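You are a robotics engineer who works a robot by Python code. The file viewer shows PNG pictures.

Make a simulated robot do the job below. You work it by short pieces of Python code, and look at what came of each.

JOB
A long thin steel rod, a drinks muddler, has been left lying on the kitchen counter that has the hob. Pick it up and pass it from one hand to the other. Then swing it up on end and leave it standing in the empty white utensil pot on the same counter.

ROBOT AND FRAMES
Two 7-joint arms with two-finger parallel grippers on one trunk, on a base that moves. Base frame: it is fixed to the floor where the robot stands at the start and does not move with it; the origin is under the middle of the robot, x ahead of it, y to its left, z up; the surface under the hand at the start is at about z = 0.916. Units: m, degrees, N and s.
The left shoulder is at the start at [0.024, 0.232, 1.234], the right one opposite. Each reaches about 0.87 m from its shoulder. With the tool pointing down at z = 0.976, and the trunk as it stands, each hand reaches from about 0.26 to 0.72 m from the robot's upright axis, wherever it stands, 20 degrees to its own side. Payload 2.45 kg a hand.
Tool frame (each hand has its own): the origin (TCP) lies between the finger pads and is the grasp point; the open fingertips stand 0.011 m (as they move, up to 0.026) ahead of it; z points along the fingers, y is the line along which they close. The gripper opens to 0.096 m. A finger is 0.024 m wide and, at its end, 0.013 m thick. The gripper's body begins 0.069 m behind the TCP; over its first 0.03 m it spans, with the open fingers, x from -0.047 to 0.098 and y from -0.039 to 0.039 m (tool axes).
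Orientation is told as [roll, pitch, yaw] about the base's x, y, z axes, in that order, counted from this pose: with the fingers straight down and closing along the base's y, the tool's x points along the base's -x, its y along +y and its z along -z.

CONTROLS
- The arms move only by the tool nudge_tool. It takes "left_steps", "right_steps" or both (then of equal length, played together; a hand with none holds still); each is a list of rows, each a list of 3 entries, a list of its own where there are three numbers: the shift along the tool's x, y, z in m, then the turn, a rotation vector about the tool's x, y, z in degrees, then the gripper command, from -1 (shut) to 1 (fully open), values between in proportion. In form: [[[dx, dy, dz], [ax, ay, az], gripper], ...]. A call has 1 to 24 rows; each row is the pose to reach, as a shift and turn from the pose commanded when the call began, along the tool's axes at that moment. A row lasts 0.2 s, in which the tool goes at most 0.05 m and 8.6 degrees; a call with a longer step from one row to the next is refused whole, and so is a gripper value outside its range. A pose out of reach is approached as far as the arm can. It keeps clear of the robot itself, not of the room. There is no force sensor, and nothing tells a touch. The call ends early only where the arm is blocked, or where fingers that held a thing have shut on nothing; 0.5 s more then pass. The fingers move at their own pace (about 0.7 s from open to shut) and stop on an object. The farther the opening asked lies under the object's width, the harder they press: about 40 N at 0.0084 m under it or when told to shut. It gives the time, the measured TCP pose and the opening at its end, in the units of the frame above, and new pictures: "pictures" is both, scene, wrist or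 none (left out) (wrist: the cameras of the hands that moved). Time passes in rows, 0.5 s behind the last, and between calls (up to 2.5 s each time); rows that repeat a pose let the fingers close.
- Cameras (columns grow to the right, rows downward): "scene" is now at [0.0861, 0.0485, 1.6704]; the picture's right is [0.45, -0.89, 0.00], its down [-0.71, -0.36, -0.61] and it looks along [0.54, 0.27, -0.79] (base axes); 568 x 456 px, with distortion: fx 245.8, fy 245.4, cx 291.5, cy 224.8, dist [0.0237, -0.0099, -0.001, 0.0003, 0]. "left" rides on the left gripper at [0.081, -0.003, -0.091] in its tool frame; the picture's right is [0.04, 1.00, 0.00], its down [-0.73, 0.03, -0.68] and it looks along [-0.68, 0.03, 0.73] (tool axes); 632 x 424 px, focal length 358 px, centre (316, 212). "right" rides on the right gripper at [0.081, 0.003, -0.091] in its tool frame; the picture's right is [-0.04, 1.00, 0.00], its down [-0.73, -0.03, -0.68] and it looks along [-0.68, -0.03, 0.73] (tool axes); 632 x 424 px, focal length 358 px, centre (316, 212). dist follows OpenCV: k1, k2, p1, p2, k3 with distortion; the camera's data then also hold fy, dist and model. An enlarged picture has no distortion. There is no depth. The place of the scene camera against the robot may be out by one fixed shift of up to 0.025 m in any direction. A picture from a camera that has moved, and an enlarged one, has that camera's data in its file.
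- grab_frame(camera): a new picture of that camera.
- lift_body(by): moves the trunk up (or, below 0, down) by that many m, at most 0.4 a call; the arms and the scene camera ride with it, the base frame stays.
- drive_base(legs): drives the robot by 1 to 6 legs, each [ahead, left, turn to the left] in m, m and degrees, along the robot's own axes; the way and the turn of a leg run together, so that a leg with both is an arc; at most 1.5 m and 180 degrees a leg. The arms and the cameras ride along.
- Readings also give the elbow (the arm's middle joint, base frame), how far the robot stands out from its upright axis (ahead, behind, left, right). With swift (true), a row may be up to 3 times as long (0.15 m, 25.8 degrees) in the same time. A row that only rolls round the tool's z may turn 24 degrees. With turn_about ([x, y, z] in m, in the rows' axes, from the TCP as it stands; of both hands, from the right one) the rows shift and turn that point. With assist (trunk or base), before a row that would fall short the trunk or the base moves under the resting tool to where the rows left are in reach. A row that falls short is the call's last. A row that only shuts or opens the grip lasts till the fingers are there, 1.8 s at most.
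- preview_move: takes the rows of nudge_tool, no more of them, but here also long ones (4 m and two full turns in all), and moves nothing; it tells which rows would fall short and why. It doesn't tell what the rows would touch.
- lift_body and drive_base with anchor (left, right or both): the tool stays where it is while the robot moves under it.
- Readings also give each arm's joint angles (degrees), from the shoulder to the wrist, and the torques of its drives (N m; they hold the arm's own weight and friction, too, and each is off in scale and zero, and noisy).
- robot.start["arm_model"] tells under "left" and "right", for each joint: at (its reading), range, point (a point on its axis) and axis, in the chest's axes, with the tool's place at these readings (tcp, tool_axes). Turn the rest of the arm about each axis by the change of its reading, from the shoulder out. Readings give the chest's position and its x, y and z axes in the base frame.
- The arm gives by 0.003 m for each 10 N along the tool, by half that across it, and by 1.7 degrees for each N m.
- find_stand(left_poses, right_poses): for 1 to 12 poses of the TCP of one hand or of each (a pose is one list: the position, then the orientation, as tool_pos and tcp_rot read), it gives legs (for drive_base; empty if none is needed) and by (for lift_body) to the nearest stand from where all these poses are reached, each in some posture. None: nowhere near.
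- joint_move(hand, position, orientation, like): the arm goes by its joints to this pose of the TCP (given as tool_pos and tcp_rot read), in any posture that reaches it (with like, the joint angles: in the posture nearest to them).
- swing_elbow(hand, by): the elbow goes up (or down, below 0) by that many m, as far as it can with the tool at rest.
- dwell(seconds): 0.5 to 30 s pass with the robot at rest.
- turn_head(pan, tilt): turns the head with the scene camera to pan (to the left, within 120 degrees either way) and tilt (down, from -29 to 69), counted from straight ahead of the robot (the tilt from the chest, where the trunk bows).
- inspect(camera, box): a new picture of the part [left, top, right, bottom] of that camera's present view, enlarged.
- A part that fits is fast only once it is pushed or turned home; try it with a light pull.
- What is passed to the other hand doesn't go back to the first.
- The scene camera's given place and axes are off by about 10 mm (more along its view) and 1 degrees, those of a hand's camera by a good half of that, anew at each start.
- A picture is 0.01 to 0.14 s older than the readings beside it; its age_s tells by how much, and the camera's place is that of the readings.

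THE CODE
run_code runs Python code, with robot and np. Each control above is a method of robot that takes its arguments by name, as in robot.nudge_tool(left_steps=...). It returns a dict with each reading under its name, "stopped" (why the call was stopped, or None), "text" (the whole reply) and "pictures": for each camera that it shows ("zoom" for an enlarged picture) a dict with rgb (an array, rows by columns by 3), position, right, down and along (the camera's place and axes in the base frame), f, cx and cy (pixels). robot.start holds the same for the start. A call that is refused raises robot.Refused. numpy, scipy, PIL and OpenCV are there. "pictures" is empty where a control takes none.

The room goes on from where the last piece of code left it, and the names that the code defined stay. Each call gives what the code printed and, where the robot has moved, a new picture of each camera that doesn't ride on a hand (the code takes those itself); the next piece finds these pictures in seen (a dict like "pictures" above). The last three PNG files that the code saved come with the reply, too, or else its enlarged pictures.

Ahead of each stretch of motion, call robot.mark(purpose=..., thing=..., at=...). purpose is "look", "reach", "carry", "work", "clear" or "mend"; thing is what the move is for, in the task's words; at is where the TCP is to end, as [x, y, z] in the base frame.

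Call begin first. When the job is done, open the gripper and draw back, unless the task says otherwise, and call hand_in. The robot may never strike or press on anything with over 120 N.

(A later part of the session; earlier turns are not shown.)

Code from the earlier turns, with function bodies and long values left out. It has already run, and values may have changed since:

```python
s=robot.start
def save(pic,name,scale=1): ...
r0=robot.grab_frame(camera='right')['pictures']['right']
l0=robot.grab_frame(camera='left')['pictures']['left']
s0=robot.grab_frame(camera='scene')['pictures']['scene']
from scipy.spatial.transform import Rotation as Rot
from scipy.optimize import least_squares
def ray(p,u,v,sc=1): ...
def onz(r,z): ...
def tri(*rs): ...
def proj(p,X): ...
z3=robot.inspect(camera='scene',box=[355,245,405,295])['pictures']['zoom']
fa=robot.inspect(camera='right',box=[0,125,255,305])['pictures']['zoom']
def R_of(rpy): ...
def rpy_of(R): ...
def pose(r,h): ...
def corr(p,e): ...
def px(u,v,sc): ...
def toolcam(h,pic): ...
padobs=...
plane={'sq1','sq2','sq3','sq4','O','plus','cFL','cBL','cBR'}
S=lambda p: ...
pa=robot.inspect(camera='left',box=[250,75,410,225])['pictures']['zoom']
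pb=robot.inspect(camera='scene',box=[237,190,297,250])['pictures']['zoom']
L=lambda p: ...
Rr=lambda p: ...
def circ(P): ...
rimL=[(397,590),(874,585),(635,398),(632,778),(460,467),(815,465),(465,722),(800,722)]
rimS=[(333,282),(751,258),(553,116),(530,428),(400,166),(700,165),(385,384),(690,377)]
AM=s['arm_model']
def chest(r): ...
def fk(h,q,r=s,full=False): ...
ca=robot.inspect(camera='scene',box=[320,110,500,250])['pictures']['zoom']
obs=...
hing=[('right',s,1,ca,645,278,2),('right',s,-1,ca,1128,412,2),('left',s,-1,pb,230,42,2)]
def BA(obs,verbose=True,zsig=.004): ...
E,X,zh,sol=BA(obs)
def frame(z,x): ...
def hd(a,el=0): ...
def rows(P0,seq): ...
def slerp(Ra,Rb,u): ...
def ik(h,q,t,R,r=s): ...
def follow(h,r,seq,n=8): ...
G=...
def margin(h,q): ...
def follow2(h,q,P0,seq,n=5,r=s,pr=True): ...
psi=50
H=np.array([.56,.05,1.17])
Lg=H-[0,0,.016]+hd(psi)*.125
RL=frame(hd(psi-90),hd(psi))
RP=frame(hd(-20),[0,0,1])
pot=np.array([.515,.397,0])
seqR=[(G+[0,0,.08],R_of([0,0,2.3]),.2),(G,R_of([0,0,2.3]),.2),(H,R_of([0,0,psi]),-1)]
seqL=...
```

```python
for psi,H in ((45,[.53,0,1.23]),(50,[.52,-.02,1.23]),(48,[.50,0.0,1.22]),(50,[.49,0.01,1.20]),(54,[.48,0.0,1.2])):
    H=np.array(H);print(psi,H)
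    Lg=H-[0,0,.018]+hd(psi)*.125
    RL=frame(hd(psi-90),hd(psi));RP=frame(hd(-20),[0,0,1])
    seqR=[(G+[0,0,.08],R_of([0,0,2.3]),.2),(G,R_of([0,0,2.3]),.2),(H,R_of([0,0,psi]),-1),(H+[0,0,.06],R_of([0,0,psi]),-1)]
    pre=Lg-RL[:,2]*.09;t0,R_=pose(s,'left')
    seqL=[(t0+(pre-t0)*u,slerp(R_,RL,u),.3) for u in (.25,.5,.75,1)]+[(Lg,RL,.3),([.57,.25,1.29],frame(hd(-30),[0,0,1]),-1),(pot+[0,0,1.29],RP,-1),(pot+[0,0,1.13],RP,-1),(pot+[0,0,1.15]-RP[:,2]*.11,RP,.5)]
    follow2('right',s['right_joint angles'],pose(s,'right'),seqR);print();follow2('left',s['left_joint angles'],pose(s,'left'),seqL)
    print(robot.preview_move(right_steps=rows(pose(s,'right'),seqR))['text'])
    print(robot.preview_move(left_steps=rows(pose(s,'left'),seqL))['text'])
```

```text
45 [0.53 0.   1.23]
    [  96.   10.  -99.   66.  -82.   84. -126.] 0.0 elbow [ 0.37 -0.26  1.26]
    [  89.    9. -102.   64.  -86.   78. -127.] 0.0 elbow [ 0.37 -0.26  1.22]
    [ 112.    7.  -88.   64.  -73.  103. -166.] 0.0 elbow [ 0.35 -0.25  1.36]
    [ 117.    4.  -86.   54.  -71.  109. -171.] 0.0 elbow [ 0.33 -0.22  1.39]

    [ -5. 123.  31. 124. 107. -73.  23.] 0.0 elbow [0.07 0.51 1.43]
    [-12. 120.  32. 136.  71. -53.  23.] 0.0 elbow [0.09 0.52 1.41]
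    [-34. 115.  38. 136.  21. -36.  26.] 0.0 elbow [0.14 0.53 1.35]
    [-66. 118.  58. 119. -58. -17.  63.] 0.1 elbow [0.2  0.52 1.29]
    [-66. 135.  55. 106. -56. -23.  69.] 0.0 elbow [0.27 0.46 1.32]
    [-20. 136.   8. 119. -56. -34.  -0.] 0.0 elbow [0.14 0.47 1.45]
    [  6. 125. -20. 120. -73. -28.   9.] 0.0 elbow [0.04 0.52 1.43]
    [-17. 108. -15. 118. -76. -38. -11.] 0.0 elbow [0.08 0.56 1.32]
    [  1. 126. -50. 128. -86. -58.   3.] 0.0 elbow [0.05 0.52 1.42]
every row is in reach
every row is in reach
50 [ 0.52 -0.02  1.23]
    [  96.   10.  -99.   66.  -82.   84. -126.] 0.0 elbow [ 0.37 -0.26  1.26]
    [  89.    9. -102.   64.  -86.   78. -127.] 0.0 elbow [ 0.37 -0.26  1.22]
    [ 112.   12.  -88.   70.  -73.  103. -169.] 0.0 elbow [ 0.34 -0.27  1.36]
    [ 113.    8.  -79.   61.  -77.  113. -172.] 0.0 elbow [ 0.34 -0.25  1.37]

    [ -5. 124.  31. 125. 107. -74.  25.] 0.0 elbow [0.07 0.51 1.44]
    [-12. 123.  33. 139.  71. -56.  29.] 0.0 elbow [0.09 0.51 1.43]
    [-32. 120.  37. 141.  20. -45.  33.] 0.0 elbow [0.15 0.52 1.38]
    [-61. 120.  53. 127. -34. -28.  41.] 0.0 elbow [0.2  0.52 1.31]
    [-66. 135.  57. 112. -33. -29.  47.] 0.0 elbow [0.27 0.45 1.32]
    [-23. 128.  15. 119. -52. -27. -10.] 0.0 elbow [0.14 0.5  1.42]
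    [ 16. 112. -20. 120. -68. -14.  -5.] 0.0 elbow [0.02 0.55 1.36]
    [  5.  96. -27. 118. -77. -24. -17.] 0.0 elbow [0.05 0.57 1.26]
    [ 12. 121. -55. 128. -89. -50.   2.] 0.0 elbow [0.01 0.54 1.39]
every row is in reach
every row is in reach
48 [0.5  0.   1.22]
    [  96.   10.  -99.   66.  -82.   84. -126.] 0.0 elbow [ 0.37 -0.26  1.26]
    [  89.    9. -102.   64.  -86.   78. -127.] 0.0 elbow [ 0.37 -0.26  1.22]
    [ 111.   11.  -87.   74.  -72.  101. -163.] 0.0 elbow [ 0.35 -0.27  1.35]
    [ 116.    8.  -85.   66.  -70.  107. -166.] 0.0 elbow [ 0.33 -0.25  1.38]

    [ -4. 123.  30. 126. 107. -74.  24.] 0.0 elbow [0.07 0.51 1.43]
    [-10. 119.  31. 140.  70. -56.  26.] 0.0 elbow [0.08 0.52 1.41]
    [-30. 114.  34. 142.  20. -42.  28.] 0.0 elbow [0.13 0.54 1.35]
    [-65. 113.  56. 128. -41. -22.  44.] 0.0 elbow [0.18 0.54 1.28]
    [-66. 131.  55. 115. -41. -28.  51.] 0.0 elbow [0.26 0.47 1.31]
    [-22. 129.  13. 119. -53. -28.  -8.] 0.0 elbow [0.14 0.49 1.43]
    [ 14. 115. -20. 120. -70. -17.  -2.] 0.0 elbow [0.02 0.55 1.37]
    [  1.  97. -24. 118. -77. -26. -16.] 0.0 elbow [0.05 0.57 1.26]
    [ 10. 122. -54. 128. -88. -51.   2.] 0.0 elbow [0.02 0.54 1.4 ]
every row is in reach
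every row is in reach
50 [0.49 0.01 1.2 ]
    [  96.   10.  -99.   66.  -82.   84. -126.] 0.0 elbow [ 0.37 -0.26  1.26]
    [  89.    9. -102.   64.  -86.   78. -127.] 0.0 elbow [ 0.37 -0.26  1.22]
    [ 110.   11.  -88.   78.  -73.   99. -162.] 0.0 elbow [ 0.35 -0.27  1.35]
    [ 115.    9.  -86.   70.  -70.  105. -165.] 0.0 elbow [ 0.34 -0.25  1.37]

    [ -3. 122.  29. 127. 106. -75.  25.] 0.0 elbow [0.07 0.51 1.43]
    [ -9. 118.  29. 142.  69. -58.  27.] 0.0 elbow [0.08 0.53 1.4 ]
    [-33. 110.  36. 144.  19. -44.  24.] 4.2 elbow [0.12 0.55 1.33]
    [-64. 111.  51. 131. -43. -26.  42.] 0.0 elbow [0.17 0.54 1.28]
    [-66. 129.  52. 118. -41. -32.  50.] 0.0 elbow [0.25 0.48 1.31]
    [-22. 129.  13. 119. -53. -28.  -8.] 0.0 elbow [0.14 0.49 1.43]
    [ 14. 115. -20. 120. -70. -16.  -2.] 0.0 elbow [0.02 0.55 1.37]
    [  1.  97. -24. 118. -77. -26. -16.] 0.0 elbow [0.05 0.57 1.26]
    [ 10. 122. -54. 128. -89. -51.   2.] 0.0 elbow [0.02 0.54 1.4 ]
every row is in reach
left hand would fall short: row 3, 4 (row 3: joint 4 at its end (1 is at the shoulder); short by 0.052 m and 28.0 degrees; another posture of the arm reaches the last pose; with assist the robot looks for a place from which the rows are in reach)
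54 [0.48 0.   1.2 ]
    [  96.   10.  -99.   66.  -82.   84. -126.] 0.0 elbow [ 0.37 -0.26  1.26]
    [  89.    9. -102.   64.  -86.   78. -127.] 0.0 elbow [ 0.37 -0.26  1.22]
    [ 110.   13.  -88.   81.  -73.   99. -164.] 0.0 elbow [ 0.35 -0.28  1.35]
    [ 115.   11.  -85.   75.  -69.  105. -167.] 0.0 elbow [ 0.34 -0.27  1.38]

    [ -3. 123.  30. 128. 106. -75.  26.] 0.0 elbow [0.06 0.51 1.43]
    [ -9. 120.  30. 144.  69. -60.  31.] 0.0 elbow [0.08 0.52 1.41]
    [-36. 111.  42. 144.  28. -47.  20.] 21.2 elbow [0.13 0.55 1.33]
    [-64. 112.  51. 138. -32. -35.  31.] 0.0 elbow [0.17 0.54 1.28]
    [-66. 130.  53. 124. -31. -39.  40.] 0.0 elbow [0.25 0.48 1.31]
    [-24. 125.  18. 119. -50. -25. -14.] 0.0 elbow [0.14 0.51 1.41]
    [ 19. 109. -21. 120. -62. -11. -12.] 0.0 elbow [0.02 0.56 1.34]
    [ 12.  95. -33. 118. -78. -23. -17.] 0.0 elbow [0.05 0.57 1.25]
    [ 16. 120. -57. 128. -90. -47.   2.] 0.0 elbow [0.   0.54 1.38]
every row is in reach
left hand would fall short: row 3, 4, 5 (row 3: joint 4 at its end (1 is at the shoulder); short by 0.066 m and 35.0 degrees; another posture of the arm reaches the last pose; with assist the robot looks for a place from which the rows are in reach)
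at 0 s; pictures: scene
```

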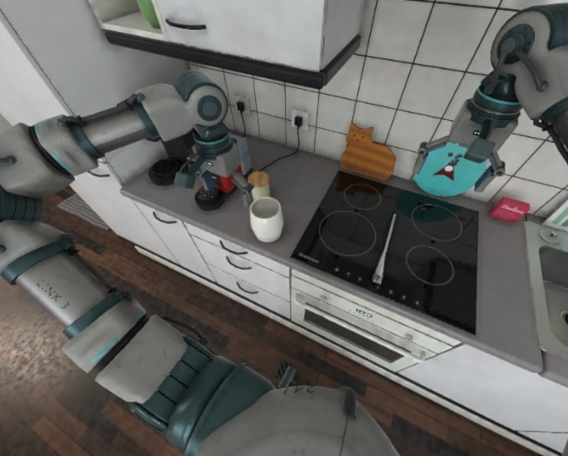

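```python
def ease(n,a=.3):
    t=np.linspace(0,1,2001);v=np.minimum(1,np.minimum(t,1-t)/a);v=np.sin(v*np.pi/2);c=np.cumsum(v);c/=c[-1]
    return np.interp(np.arange(1,n+1)/n,t,c)
def line(P0,t,R,g0,g1,n):
    return [(P0[0]+(np.array(t)-P0[0])*u,slerp(P0[1],R,u),g0+(g1-g0)*u) for u in ease(n)]
def steps(P0,seq):
    a=[P0]+[q[:2] for q in seq]
    return max(np.linalg.norm(a[i+1][0]-a[i][0]) for i in range(len(seq))),max(np.degrees(Rot.from_matrix(a[i][1].T@a[i+1][1]).magnitude()) for i in range(len(seq)))
gw=lambda w:w/.048-1
P0=pose(s,'right');tg=[.569,-.018,1.01]
seq=line(P0,tg,R_of([0,0,2.3]),1,gw(.055),12);print(steps(P0,seq))
robot.mark(purpose='reach',thing='muddler',at=[.569,-.018,.945])
r1=robot.nudge_tool(right_steps=rows(P0,seq),pictures='wrist');print(r1['text'])
w1=robot.grab_frame(camera='right')['pictures']['right'];save(w1,'w1.png',2)
```

```text
(np.float64(0.03765471161595276), np.float64(0.2462438845160375))
clock: 3.5
left_tool_pos: [0.3573, 0.3768, 1.2707]
left_tcp_rot: [0.0, 0.1, 0.0]
left_gripper_width: 0.096
left_joint angles: [-3.5, 124.5, 25.0, 108.8, 128.6, -94.4, 29.6]
left_joint torques: [8.78, 11.49, 6.68, -3.88, -0.01, -0.01, 0.03]
left_elbow: [0.0674, 0.5108, 1.4368]
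right_tool_pos: [0.5681, -0.0185, 1.0123]
right_tcp_rot: [0.0, 0.0, 2.1]
right_gripper_width: 0.0551
right_joint angles: [98.5, 10.4, -105.1, 68.8, -78.3, 79.8, -125.6]
right_joint torques: [20.63, 1.19, 9.14, -2.63, -0.01, 0.0, -0.26]
right_elbow: [0.3659, -0.267, 1.2695]
right joints allow a turn about the tool's z of: [310.0, -40.0]
trunk travel left (down, up): [-0.401, 0.166]
robot x, y, heading: [0.0009, 0.0004, -0.1]
stands out: [0.619, 0.303, 0.593, 0.339]
chest position: [0.0089, 0.0017, 1.2333]
chest axes: [[0.9998, 0.0, -0.0219], [0.0, 1.0, -0.0022], [0.0219, 0.0022, 0.9998]]
head pan, tilt: [26.7, 52.3]
at 4 s; pictures: scene, w1.png
```

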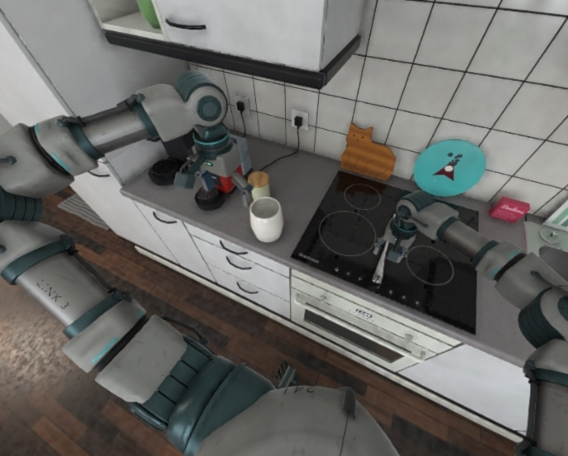

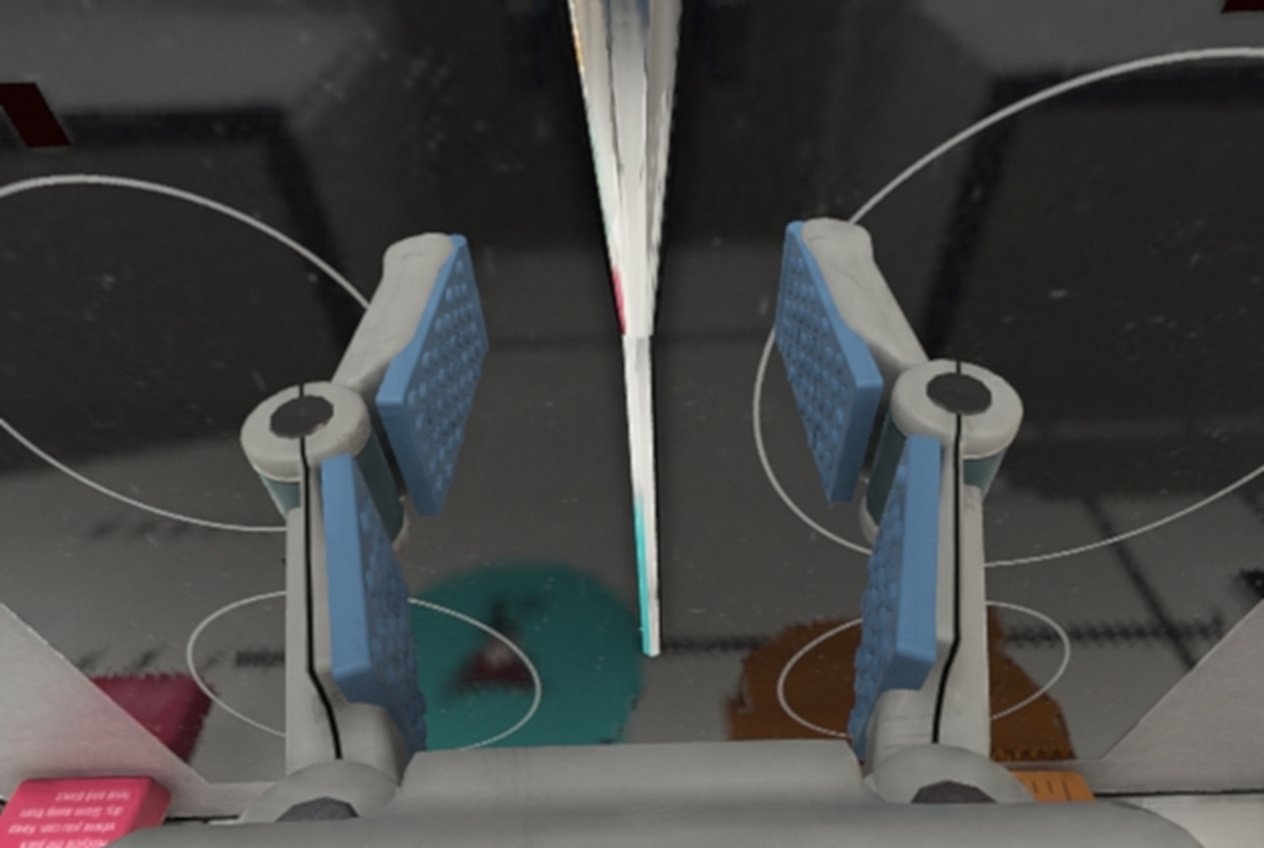

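```python
obs2=obs+[('tip','right',w1,651,655,2),('neck','right',w1,638,334,2),('sq3','right',w1,28,115,2),('cBR','right',w1,207,783,2),('cBL','right',w1,1103,760,2)]
E,X,zh,sol=BA(obs2)
for n,c,pic,u,v,sc in obs2[-5:]:
    print(n,c,np.round((proj(corr(pic,E[c]),X[n])[0]-px(u,v,sc))*sc,1))
t,R=pose(r1,'right');print('cam in tool',R.T@(w1['position']-t))
# fingertip in tool frame at this opening
for (u,v),y in (((465,236),-.0276),((489,348),-.0276),((787,222),.0276),((774,336),.0276)):
    o,d=ray(Rr(toolcam('right',w1)),u,v,2);print(o+d*(y-o[1])/d[1])
# axis
for (ua,ub,v,z) in ((567,686,2,zh+.017),(590,672,150,zh+.015),(622,655,330,zh+.013),(624,652,345,zh+.013),(642,660,650,zh+.004)):
    a=onz(ray(Rr(w1),ua,v,2),z);b=onz(ray(Rr(w1),ub,v,2),z);print((a+b)/2,np.linalg.norm(a-b))
# ring fits for height
ring1=[(2,196),(80,179),(180,193),(280,235),(360,296),(2,424),(100,489),(200,522),(280,528)]
ring0=[(347,110),(375,48),(440,27),(505,54),(545,105),(553,150),(530,205),(470,231),(400,208),(360,160)]
for z in (.908,.912,.916,.92,.924):
    print(z,circ(np.array([onz(ray(Rr(w1),u,v,2),z) for u,v in ring1])),circ(np.array([onz(ray(Rr(r0),u,v,2),z) for u,v in ring0])))
zz=robot.inspect(camera='scene',box=[350,205,440,295])['pictures']['zoom'];save(zz,'zz.png',2)
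```

```text
cost 24.031052795600786 82 zh 0.9155514437322513 0.0012954217887469358 g [ 0.048   0.0124  0.0108  0.0493  0.0114 -0.0314  0.0128  0.0612 -0.0349]
scene [-0.019   0.0073 -0.002 ] [ 0.0638 -0.6471 -0.7622]
right [-0.0011  0.0055  0.0082] [-0.3376  0.6637  0.3039]
left [-0.0041 -0.0034  0.0008] [-0.0045  0.4454 -0.3456]
tip [ 0.8099 -0.0077  0.926 ] [0.0028 0.0008 0.002 ]
neck [ 0.6169 -0.015   0.932 ] [0.0014 0.0004 0.002 ]
sq1 [0.7663 0.1338 0.9156] [0.0017 0.0013 0.0013]
sq2 [ 0.7515 -0.1607  0.9156] [0.0016 0.0014 0.0013]
sq3 [ 0.5609 -0.1673  0.9155] [0.0007 0.0009 0.0013]
sq4 [0.5301 0.1253 0.9156] [0.0013 0.0012 0.0013]
O [0.4838 0.1062 0.9156] [0.0012 0.0012 0.0013]
plus [0.4863 0.0262 0.9156] [0.0013 0.0013 0.0013]
cFL [0.4533 0.2699 0.9155] [0.0012 0.001  0.0013]
eyeL [1.0261 0.2639 1.0686] [0.0041 0.0016 0.0024]
eyeR [1.0267 0.227  1.069 ] [0.0041 0.0015 0.0024]
dot [ 1.0301 -0.1247  1.0357] [0.0048 0.002  0.003 ]
cBR [ 0.9888 -0.2965  0.9155] [0.0026 0.002  0.0013]
cBL [0.9668 0.2854 0.9156] [0.0025 0.0015 0.0013]
tip right [ 0.2 -0.2]
neck right [-0.2 -1. ]
sq3 right [0.  0.3]
cBR right [-0.5  0.7]
cBL right [ 0.  -0.4]
cam in tool [ 0.0827  0.0043 -0.0906]
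[ 0.0123 -0.0276  0.0233]
[-0.0115 -0.0276  0.0232]
[0.0119 0.0276 0.0244]
[-0.0117  0.0276  0.0238]
[ 0.5326 -0.0177  0.9326] 0.024637186639489776
[ 0.5643 -0.0168  0.9306] 0.019628971013924062
[ 0.6183 -0.0147  0.9286] 0.009670463719137365
[ 0.6238 -0.0149  0.9286] 0.008351007425102435
[ 0.8168 -0.0075  0.9196] 0.008856929279202343
0.908 (array([ 0.6577, -0.1692]), np.float64(0.0771), np.float64(0.0006)) (array([ 0.6528, -0.1659]), np.float64(0.0753), np.float64(0.0003))
0.912 (array([ 0.6543, -0.1661]), np.float64(0.0755), np.float64(0.0006)) (array([ 0.6513, -0.1649]), np.float64(0.0747), np.float64(0.0003))
0.916 (array([ 0.6509, -0.1629]), np.float64(0.0739), np.float64(0.0006)) (array([ 0.6498, -0.1639]), np.float64(0.0742), np.float64(0.0003))
0.92 (array([ 0.6476, -0.1598]), np.float64(0.0723), np.float64(0.0005)) (array([ 0.6483, -0.1628]), np.float64(0.0736), np.float64(0.0003))
0.924 (array([ 0.6442, -0.1567]), np.float64(0.0707), np.float64(0.0005)) (array([ 0.6468, -0.1618]), np.float64(0.073), np.float64(0.0003))
at 4 s; pictures: zz.png
```

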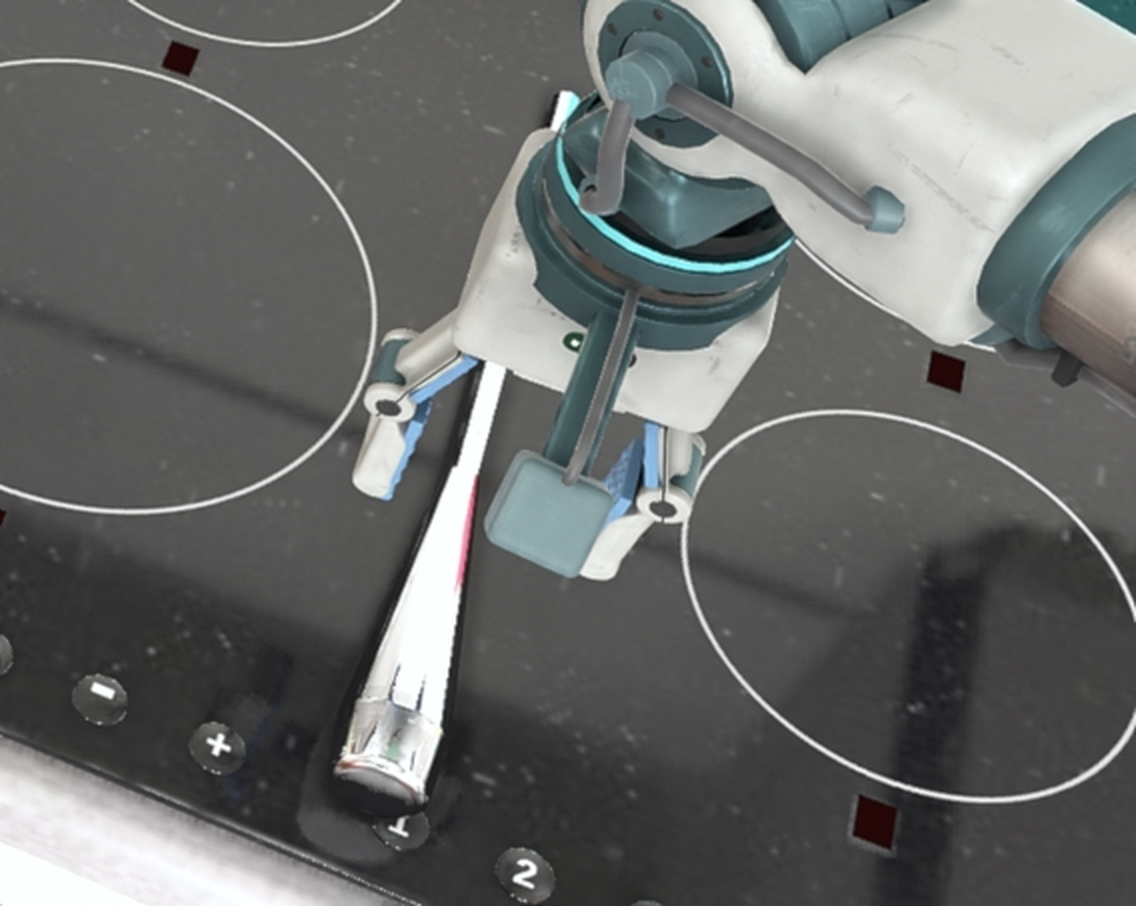

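```python
P0=pose(r1,'right');tg=np.array([.568,-.0170,.9450]);Rg=R_of([0,0,2.2])
seq=line(P0,tg,Rg,gw(.055),gw(.045),5)+[(tg,Rg,-1)];print(steps(P0,seq))
robot.mark(purpose='reach',thing='muddler',at=tg.tolist())
r2=robot.nudge_tool(right_steps=rows(P0,seq),pictures='wrist');print(r2['text'])
w2=robot.grab_frame(camera='right')['pictures']['right'];save(w2,'w2.png',2)
zz=robot.inspect(camera='scene',box=[340,210,430,300])['pictures']['zoom'];save(zz,'zz.png',2)
```

```text
(np.float64(0.01721719420515824), np.float64(0.025576374950902828))
clock: 5.6
left_tool_pos: [0.3575, 0.3769, 1.2706]
left_tcp_rot: [0.0, 0.1, 0.0]
left_gripper_width: 0.096
left_joint angles: [-3.5, 124.5, 25.0, 108.8, 128.6, -94.4, 29.6]
left_joint torques: [8.91, 11.19, 6.68, -4.37, 0.04, -0.07, 0.02]
left_elbow: [0.0674, 0.5108, 1.4368]
right_tool_pos: [0.5667, -0.0163, 0.9459]
right_tcp_rot: [0.2, 0.1, 2.4]
right_gripper_width: 0.0254
right_joint angles: [92.3, 9.2, -107.2, 66.6, -81.8, 74.6, -126.3]
right_joint torques: [20.49, 0.53, 8.83, -2.55, -0.06, -0.01, -0.2]
right_elbow: [0.3669, -0.2562, 1.2333]
right joints allow a turn about the tool's z of: [310.0, -40.0]
trunk travel left (down, up): [-0.401, 0.166]
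robot x, y, heading: [0.0009, 0.0004, -0.1]
stands out: [0.62, 0.303, 0.593, 0.334]
chest position: [0.0091, 0.0018, 1.2333]
chest axes: [[0.9998, -0.0001, -0.0221], [0.0, 1.0, -0.0023], [0.0221, 0.0023, 0.9998]]
head pan, tilt: [26.7, 52.3]
at 6 s; pictures: scene, w2.png, zz.png
```

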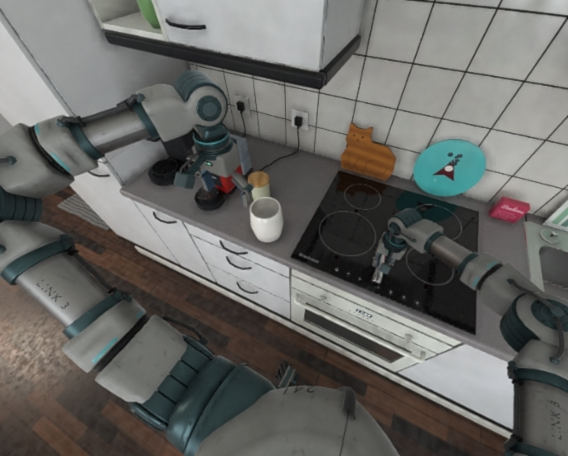

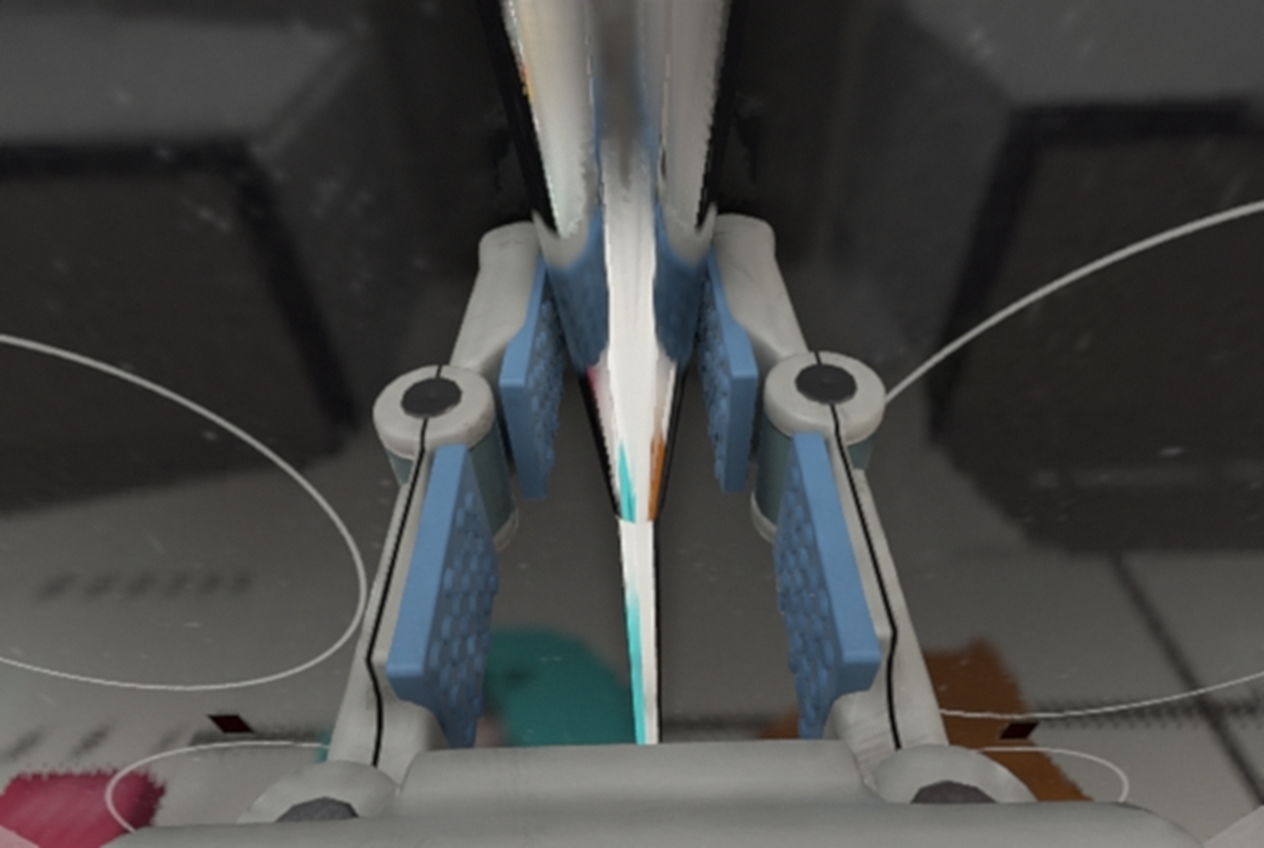

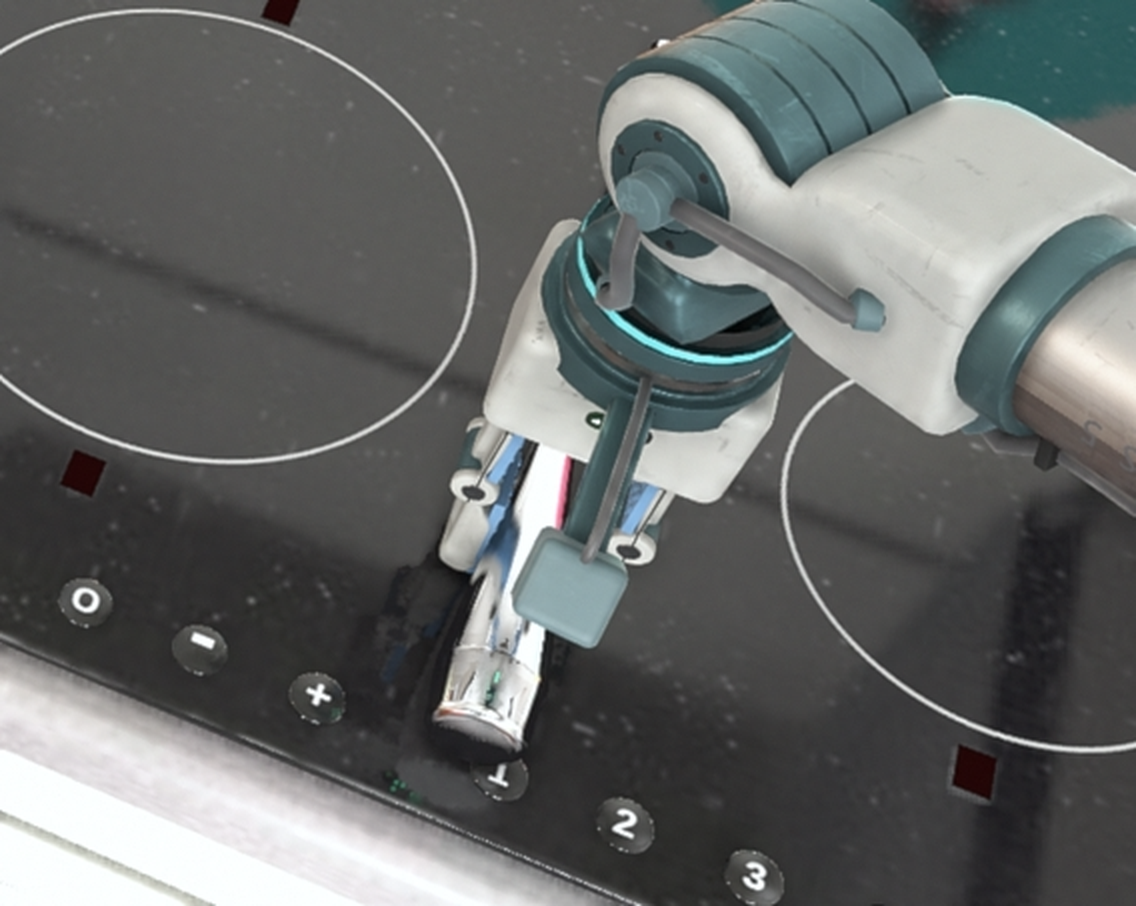

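```python
P0=pose(r2,'right');tg=P0[0]+[0,0,.05]
seq=line(P0,tg,P0[1],-1,-1,4)
H=np.array([.525,-.01,1.23]);psi=47
robot.mark(purpose='carry',thing='muddler',at=H.tolist())
r3=robot.nudge_tool(right_steps=rows(P0,seq),pictures='wrist');print(r3['text'])
w3=robot.grab_frame(camera='right')['pictures']['right'];save(w3,'w3.png',2)
zz=robot.inspect(camera='scene',box=[340,200,450,310])['pictures']['zoom'];save(zz,'zz.png',2)
l3=robot.grab_frame(camera='left')['pictures']['left'];save(l3,'l3.png',2)
```

```text
clock: 6.8
left_tool_pos: [0.3574, 0.3769, 1.2706]
left_tcp_rot: [0.0, 0.1, 0.0]
left_gripper_width: 0.096
left_joint angles: [-3.5, 124.5, 25.0, 108.8, 128.6, -94.4, 29.6]
left_joint torques: [8.54, 11.57, 6.77, -4.34, 0.01, -0.11, -0.04]
left_elbow: [0.0674, 0.5108, 1.4368]
right_tool_pos: [0.5668, -0.0169, 0.9955]
right_tcp_rot: [0.3, 0.1, 2.4]
right_gripper_width: 0.0254
right_joint angles: [96.5, 10.3, -104.8, 68.4, -79.6, 78.8, -126.0]
right_joint torques: [20.61, 0.75, 8.33, -2.16, 0.01, 0.01, -0.28]
right_elbow: [0.3658, -0.2644, 1.2593]
right joints allow a turn about the tool's z of: [310.0, -40.0]
trunk travel left (down, up): [-0.401, 0.166]
robot x, y, heading: [0.0009, 0.0004, -0.1]
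stands out: [0.62, 0.303, 0.593, 0.338]
chest position: [0.009, 0.0018, 1.2333]
chest axes: [[0.9998, 0.0, -0.022], [0.0, 1.0, -0.0023], [0.022, 0.0023, 0.9998]]
head pan, tilt: [26.7, 52.3]
at 7 s; pictures: scene, w3.png, zz.png, l3.png
```

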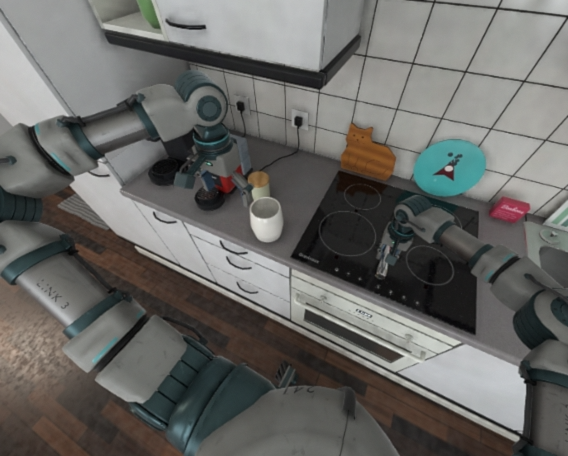

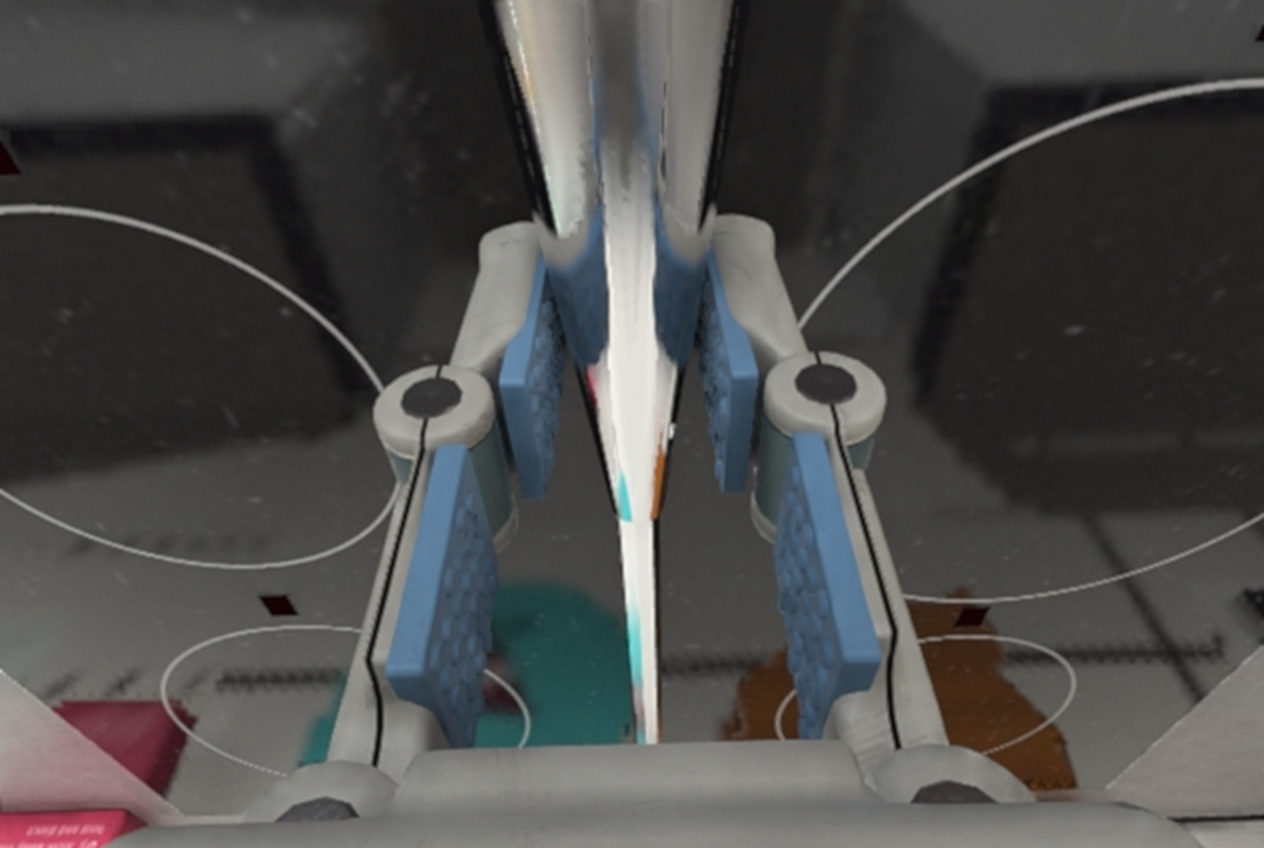

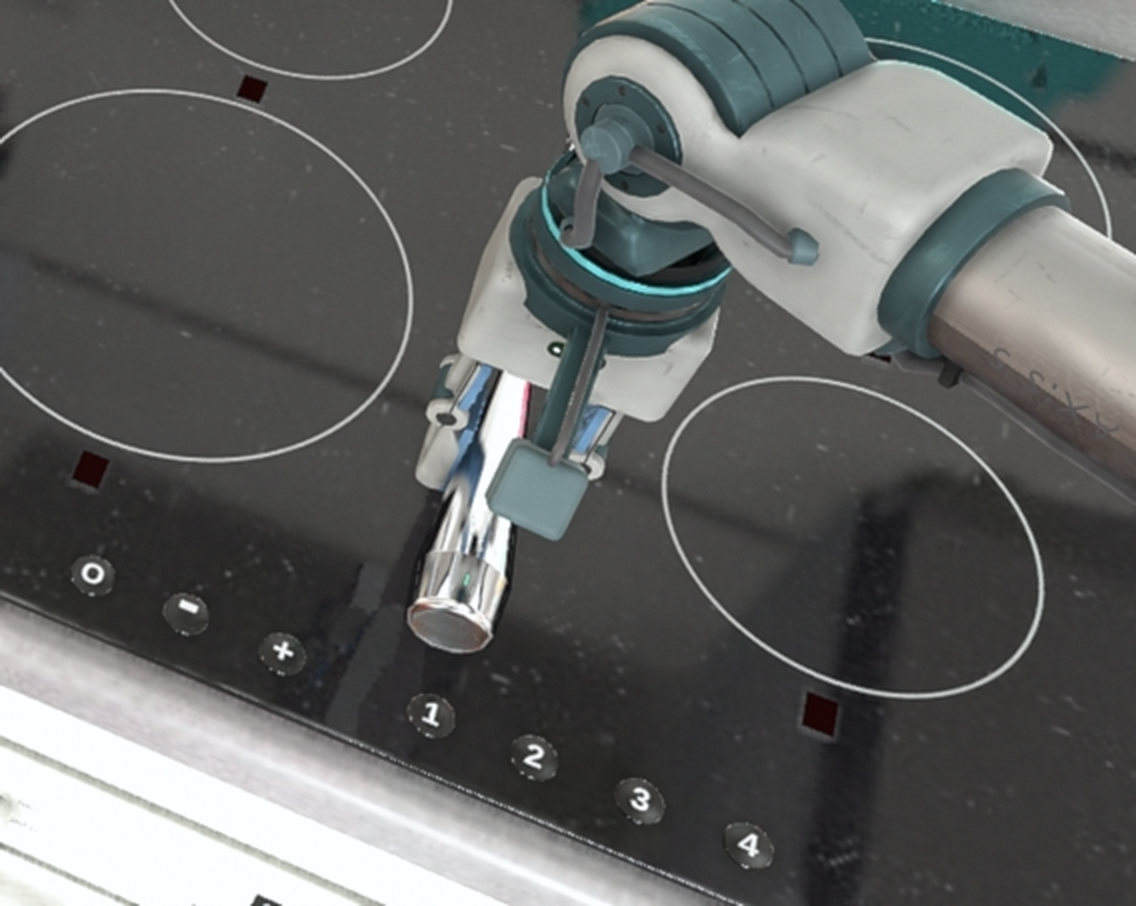

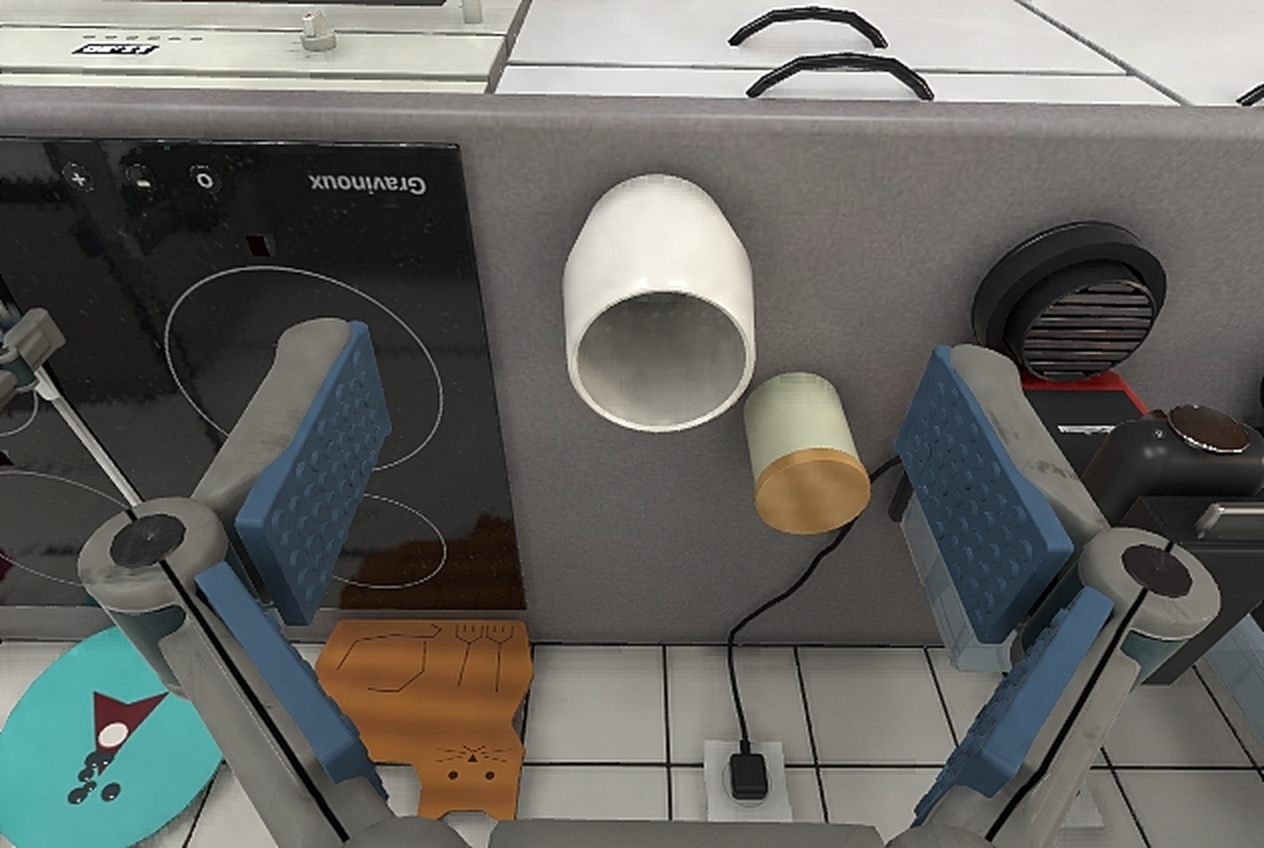

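```python
t2,R2=pose(r2,'right')
headT=R2.T@(np.array([.487,-.0205,.9365])-t2);tipT=R2.T@(np.array([.810,-.0077,.921])-t2)
RH=R_of([0,0,psi]);hW=H+RH@headT;tW=H+RH@tipT;ax=(tW-hW)/np.linalg.norm(tW-hW)
zL=np.cross(ax,[0,0,1]);RL=frame(zL,ax);gp=hW+ax*.21
pre=gp-RL[:,2]*.085;print(gp,pre,rpy_of(RL))
PR=pose(r3,'right');PL=pose(r3,'left');n=24
seqL=[(PL[0]+(pre-PL[0])*(1-(1-u)**1.25),slerp(PL[1],RL,u),1+(gw(.055)-1)*u) for u in ease(n,.2)]
seqR=line(PR,H,RH,-1,-1,20);seqR+=[seqR[-1]]*4
print(steps(PL,seqL),steps(PR,seqR))
print(robot.preview_move(left_steps=rows(PL,seqL),right_steps=rows(PR,seqR))['text'])
follow2('left',r3['left_joint angles'],PL,seqL+[(gp,RL,0)],n=1)
follow2('right',r3['right_joint angles'],PR,seqR[4::5],n=2)
```

```text
[0.6147 0.0841 1.2108] [0.5527 0.1422 1.2108] [  90.       -2.6448 -133.1399]
(np.float64(0.01812032066183248), np.float64(7.099701776429312)) (np.float64(0.01523688522765114), np.float64(2.851850571451511))
every row is in reach
    [ -4. 124.  25. 109. 128. -94.  29.] 0.0 elbow [0.07 0.51 1.44]
    [ -5. 125.  26. 110. 126. -91.  28.] 0.0 elbow [0.07 0.51 1.44]
    [ -5. 125.  27. 112. 124. -88.  27.] 0.0 elbow [0.07 0.5  1.44]
    [ -6. 125.  29. 115. 120. -84.  26.] 0.0 elbow [0.08 0.5  1.44]
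    [ -6. 126.  30. 118. 116. -79.  25.] 0.0 elbow [0.08 0.5  1.44]
    [ -7. 126.  31. 121. 112. -75.  25.] 0.0 elbow [0.08 0.5  1.44]
    [ -8. 126.  32. 124. 107. -70.  25.] 0.0 elbow [0.08 0.5  1.44]
    [ -9. 127.  33. 126. 101. -65.  25.] 0.0 elbow [0.09 0.5  1.44]
    [-11. 127.  33. 129.  95. -61.  26.] 0.0 elbow [0.09 0.5  1.44]
    [-12. 127.  33. 131.  87. -57.  27.] 0.0 elbow [0.1  0.5  1.44]
    [-14. 127.  34. 133.  79. -54.  29.] 0.0 elbow [0.11 0.5  1.44]
    [-17. 127.  34. 135.  69. -51.  31.] 0.0 elbow [0.12 0.5  1.43]
    [-20. 126.  35. 136.  60. -48.  32.] 0.0 elbow [0.13 0.5  1.43]
    [-24. 125.  36. 136.  49. -47.  34.] 0.0 elbow [0.14 0.5  1.42]
    [-28. 124.  37. 136.  39. -45.  35.] 0.0 elbow [0.15 0.5  1.4 ]
    [-33. 123.  39. 136.  29. -43.  35.] 0.0 elbow [0.16 0.51 1.39]
    [-38. 122.  41. 135.  19. -40.  35.] 0.0 elbow [0.17 0.51 1.37]
    [-43. 121.  43. 133.   9. -37.  36.] 0.0 elbow [0.18 0.51 1.36]
    [-49. 120.  46. 131.  -1. -33.  36.] 0.0 elbow [0.18 0.52 1.34]
    [-54. 120.  50. 128. -12. -29.  38.] 0.0 elbow [0.19 0.52 1.33]
    [-61. 119.  55. 125. -22. -25.  40.] 0.0 elbow [0.2  0.52 1.31]
    [-66. 118.  59. 123. -31. -21.  43.] 0.0 elbow [0.2  0.52 1.29]
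    [-66. 119.  58. 121. -42. -20.  51.] 0.0 elbow [0.2  0.52 1.29]
    [-66. 119.  58. 120. -46. -20.  54.] 0.0 elbow [0.2  0.52 1.29]
    [-66. 135.  56. 107. -47. -25.  63.] 0.0 elbow [0.27 0.45 1.32]
    [ 100.   10. -103.   69.  -78.   83. -133.] 0.0 elbow [ 0.36 -0.27  1.28]
    [ 106.   11.  -99.   71.  -75.   89. -146.] 0.0 elbow [ 0.36 -0.27  1.32]
    [ 111.   11.  -94.   69.  -71.   96. -160.] 0.0 elbow [ 0.35 -0.27  1.35]
    [ 114.   10.  -92.   67.  -70.  101. -168.] 0.0 elbow [ 0.34 -0.26  1.37]
at 7 s; pictures: scene
```

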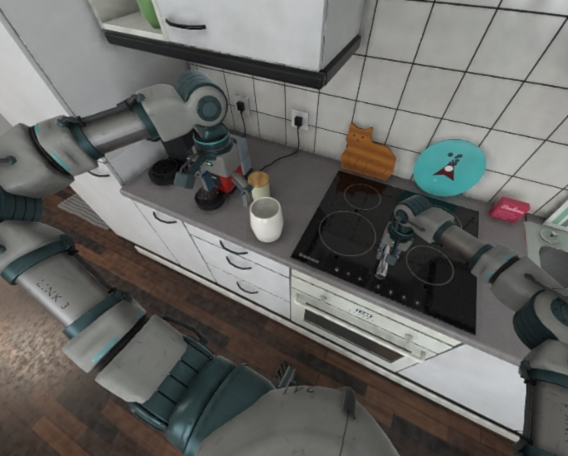

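```python
robot.mark(purpose='carry',thing='muddler',at=H.tolist())
r4=robot.nudge_tool(left_steps=rows(PL,seqL),right_steps=rows(PR,seqR),pictures='wrist');print(r4['text'])
w4=robot.grab_frame(camera='right')['pictures']['right'];save(w4,'w4.png',2)
l4=robot.grab_frame(camera='left')['pictures']['left'];save(l4,'l4.png',2)
z4s=robot.inspect(camera='scene',box=[270,80,440,220])['pictures']['zoom'];save(z4s,'z4s.png',2)
```

```text
clock: 12.7
left_tool_pos: [0.5526, 0.141, 1.2127]
left_tcp_rot: [90.0, -2.6, -132.9]
left_gripper_width: 0.0562
left_joint angles: [-60.1, 120.8, 51.9, 121.7, -45.7, -22.7, 56.1]
left_joint torques: [14.21, 4.83, 9.41, -1.33, -0.35, -0.96, -0.03]
left_elbow: [0.2051, 0.5147, 1.3101]
right_tool_pos: [0.5252, -0.0096, 1.2285]
right_tcp_rot: [-0.3, 0.2, 47.0]
right_gripper_width: 0.0254
right_joint angles: [115.0, 10.4, -92.6, 68.7, -68.8, 100.1, -167.3]
right_joint torques: [19.59, 2.66, 8.89, -3.35, -0.13, -0.07, -0.2]
right_elbow: [0.3372, -0.263, 1.3719]
left joints allow a turn about the tool's z of: [260.0, -120.0]
right joints allow a turn about the tool's z of: [360.0, 0.0]
trunk travel left (down, up): [-0.401, 0.166]
robot x, y, heading: [0.0009, 0.0004, -0.1]
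stands out: [0.579, 0.303, 0.596, 0.331]
chest position: [0.0093, 0.0022, 1.2334]
chest axes: [[0.9997, -0.0001, -0.0224], [0.0, 1.0, -0.0018], [0.0224, 0.0018, 0.9997]]
head pan, tilt: [26.7, 52.3]
at 13 s; pictures: scene, w4.png, l4.png, z4s.png
```

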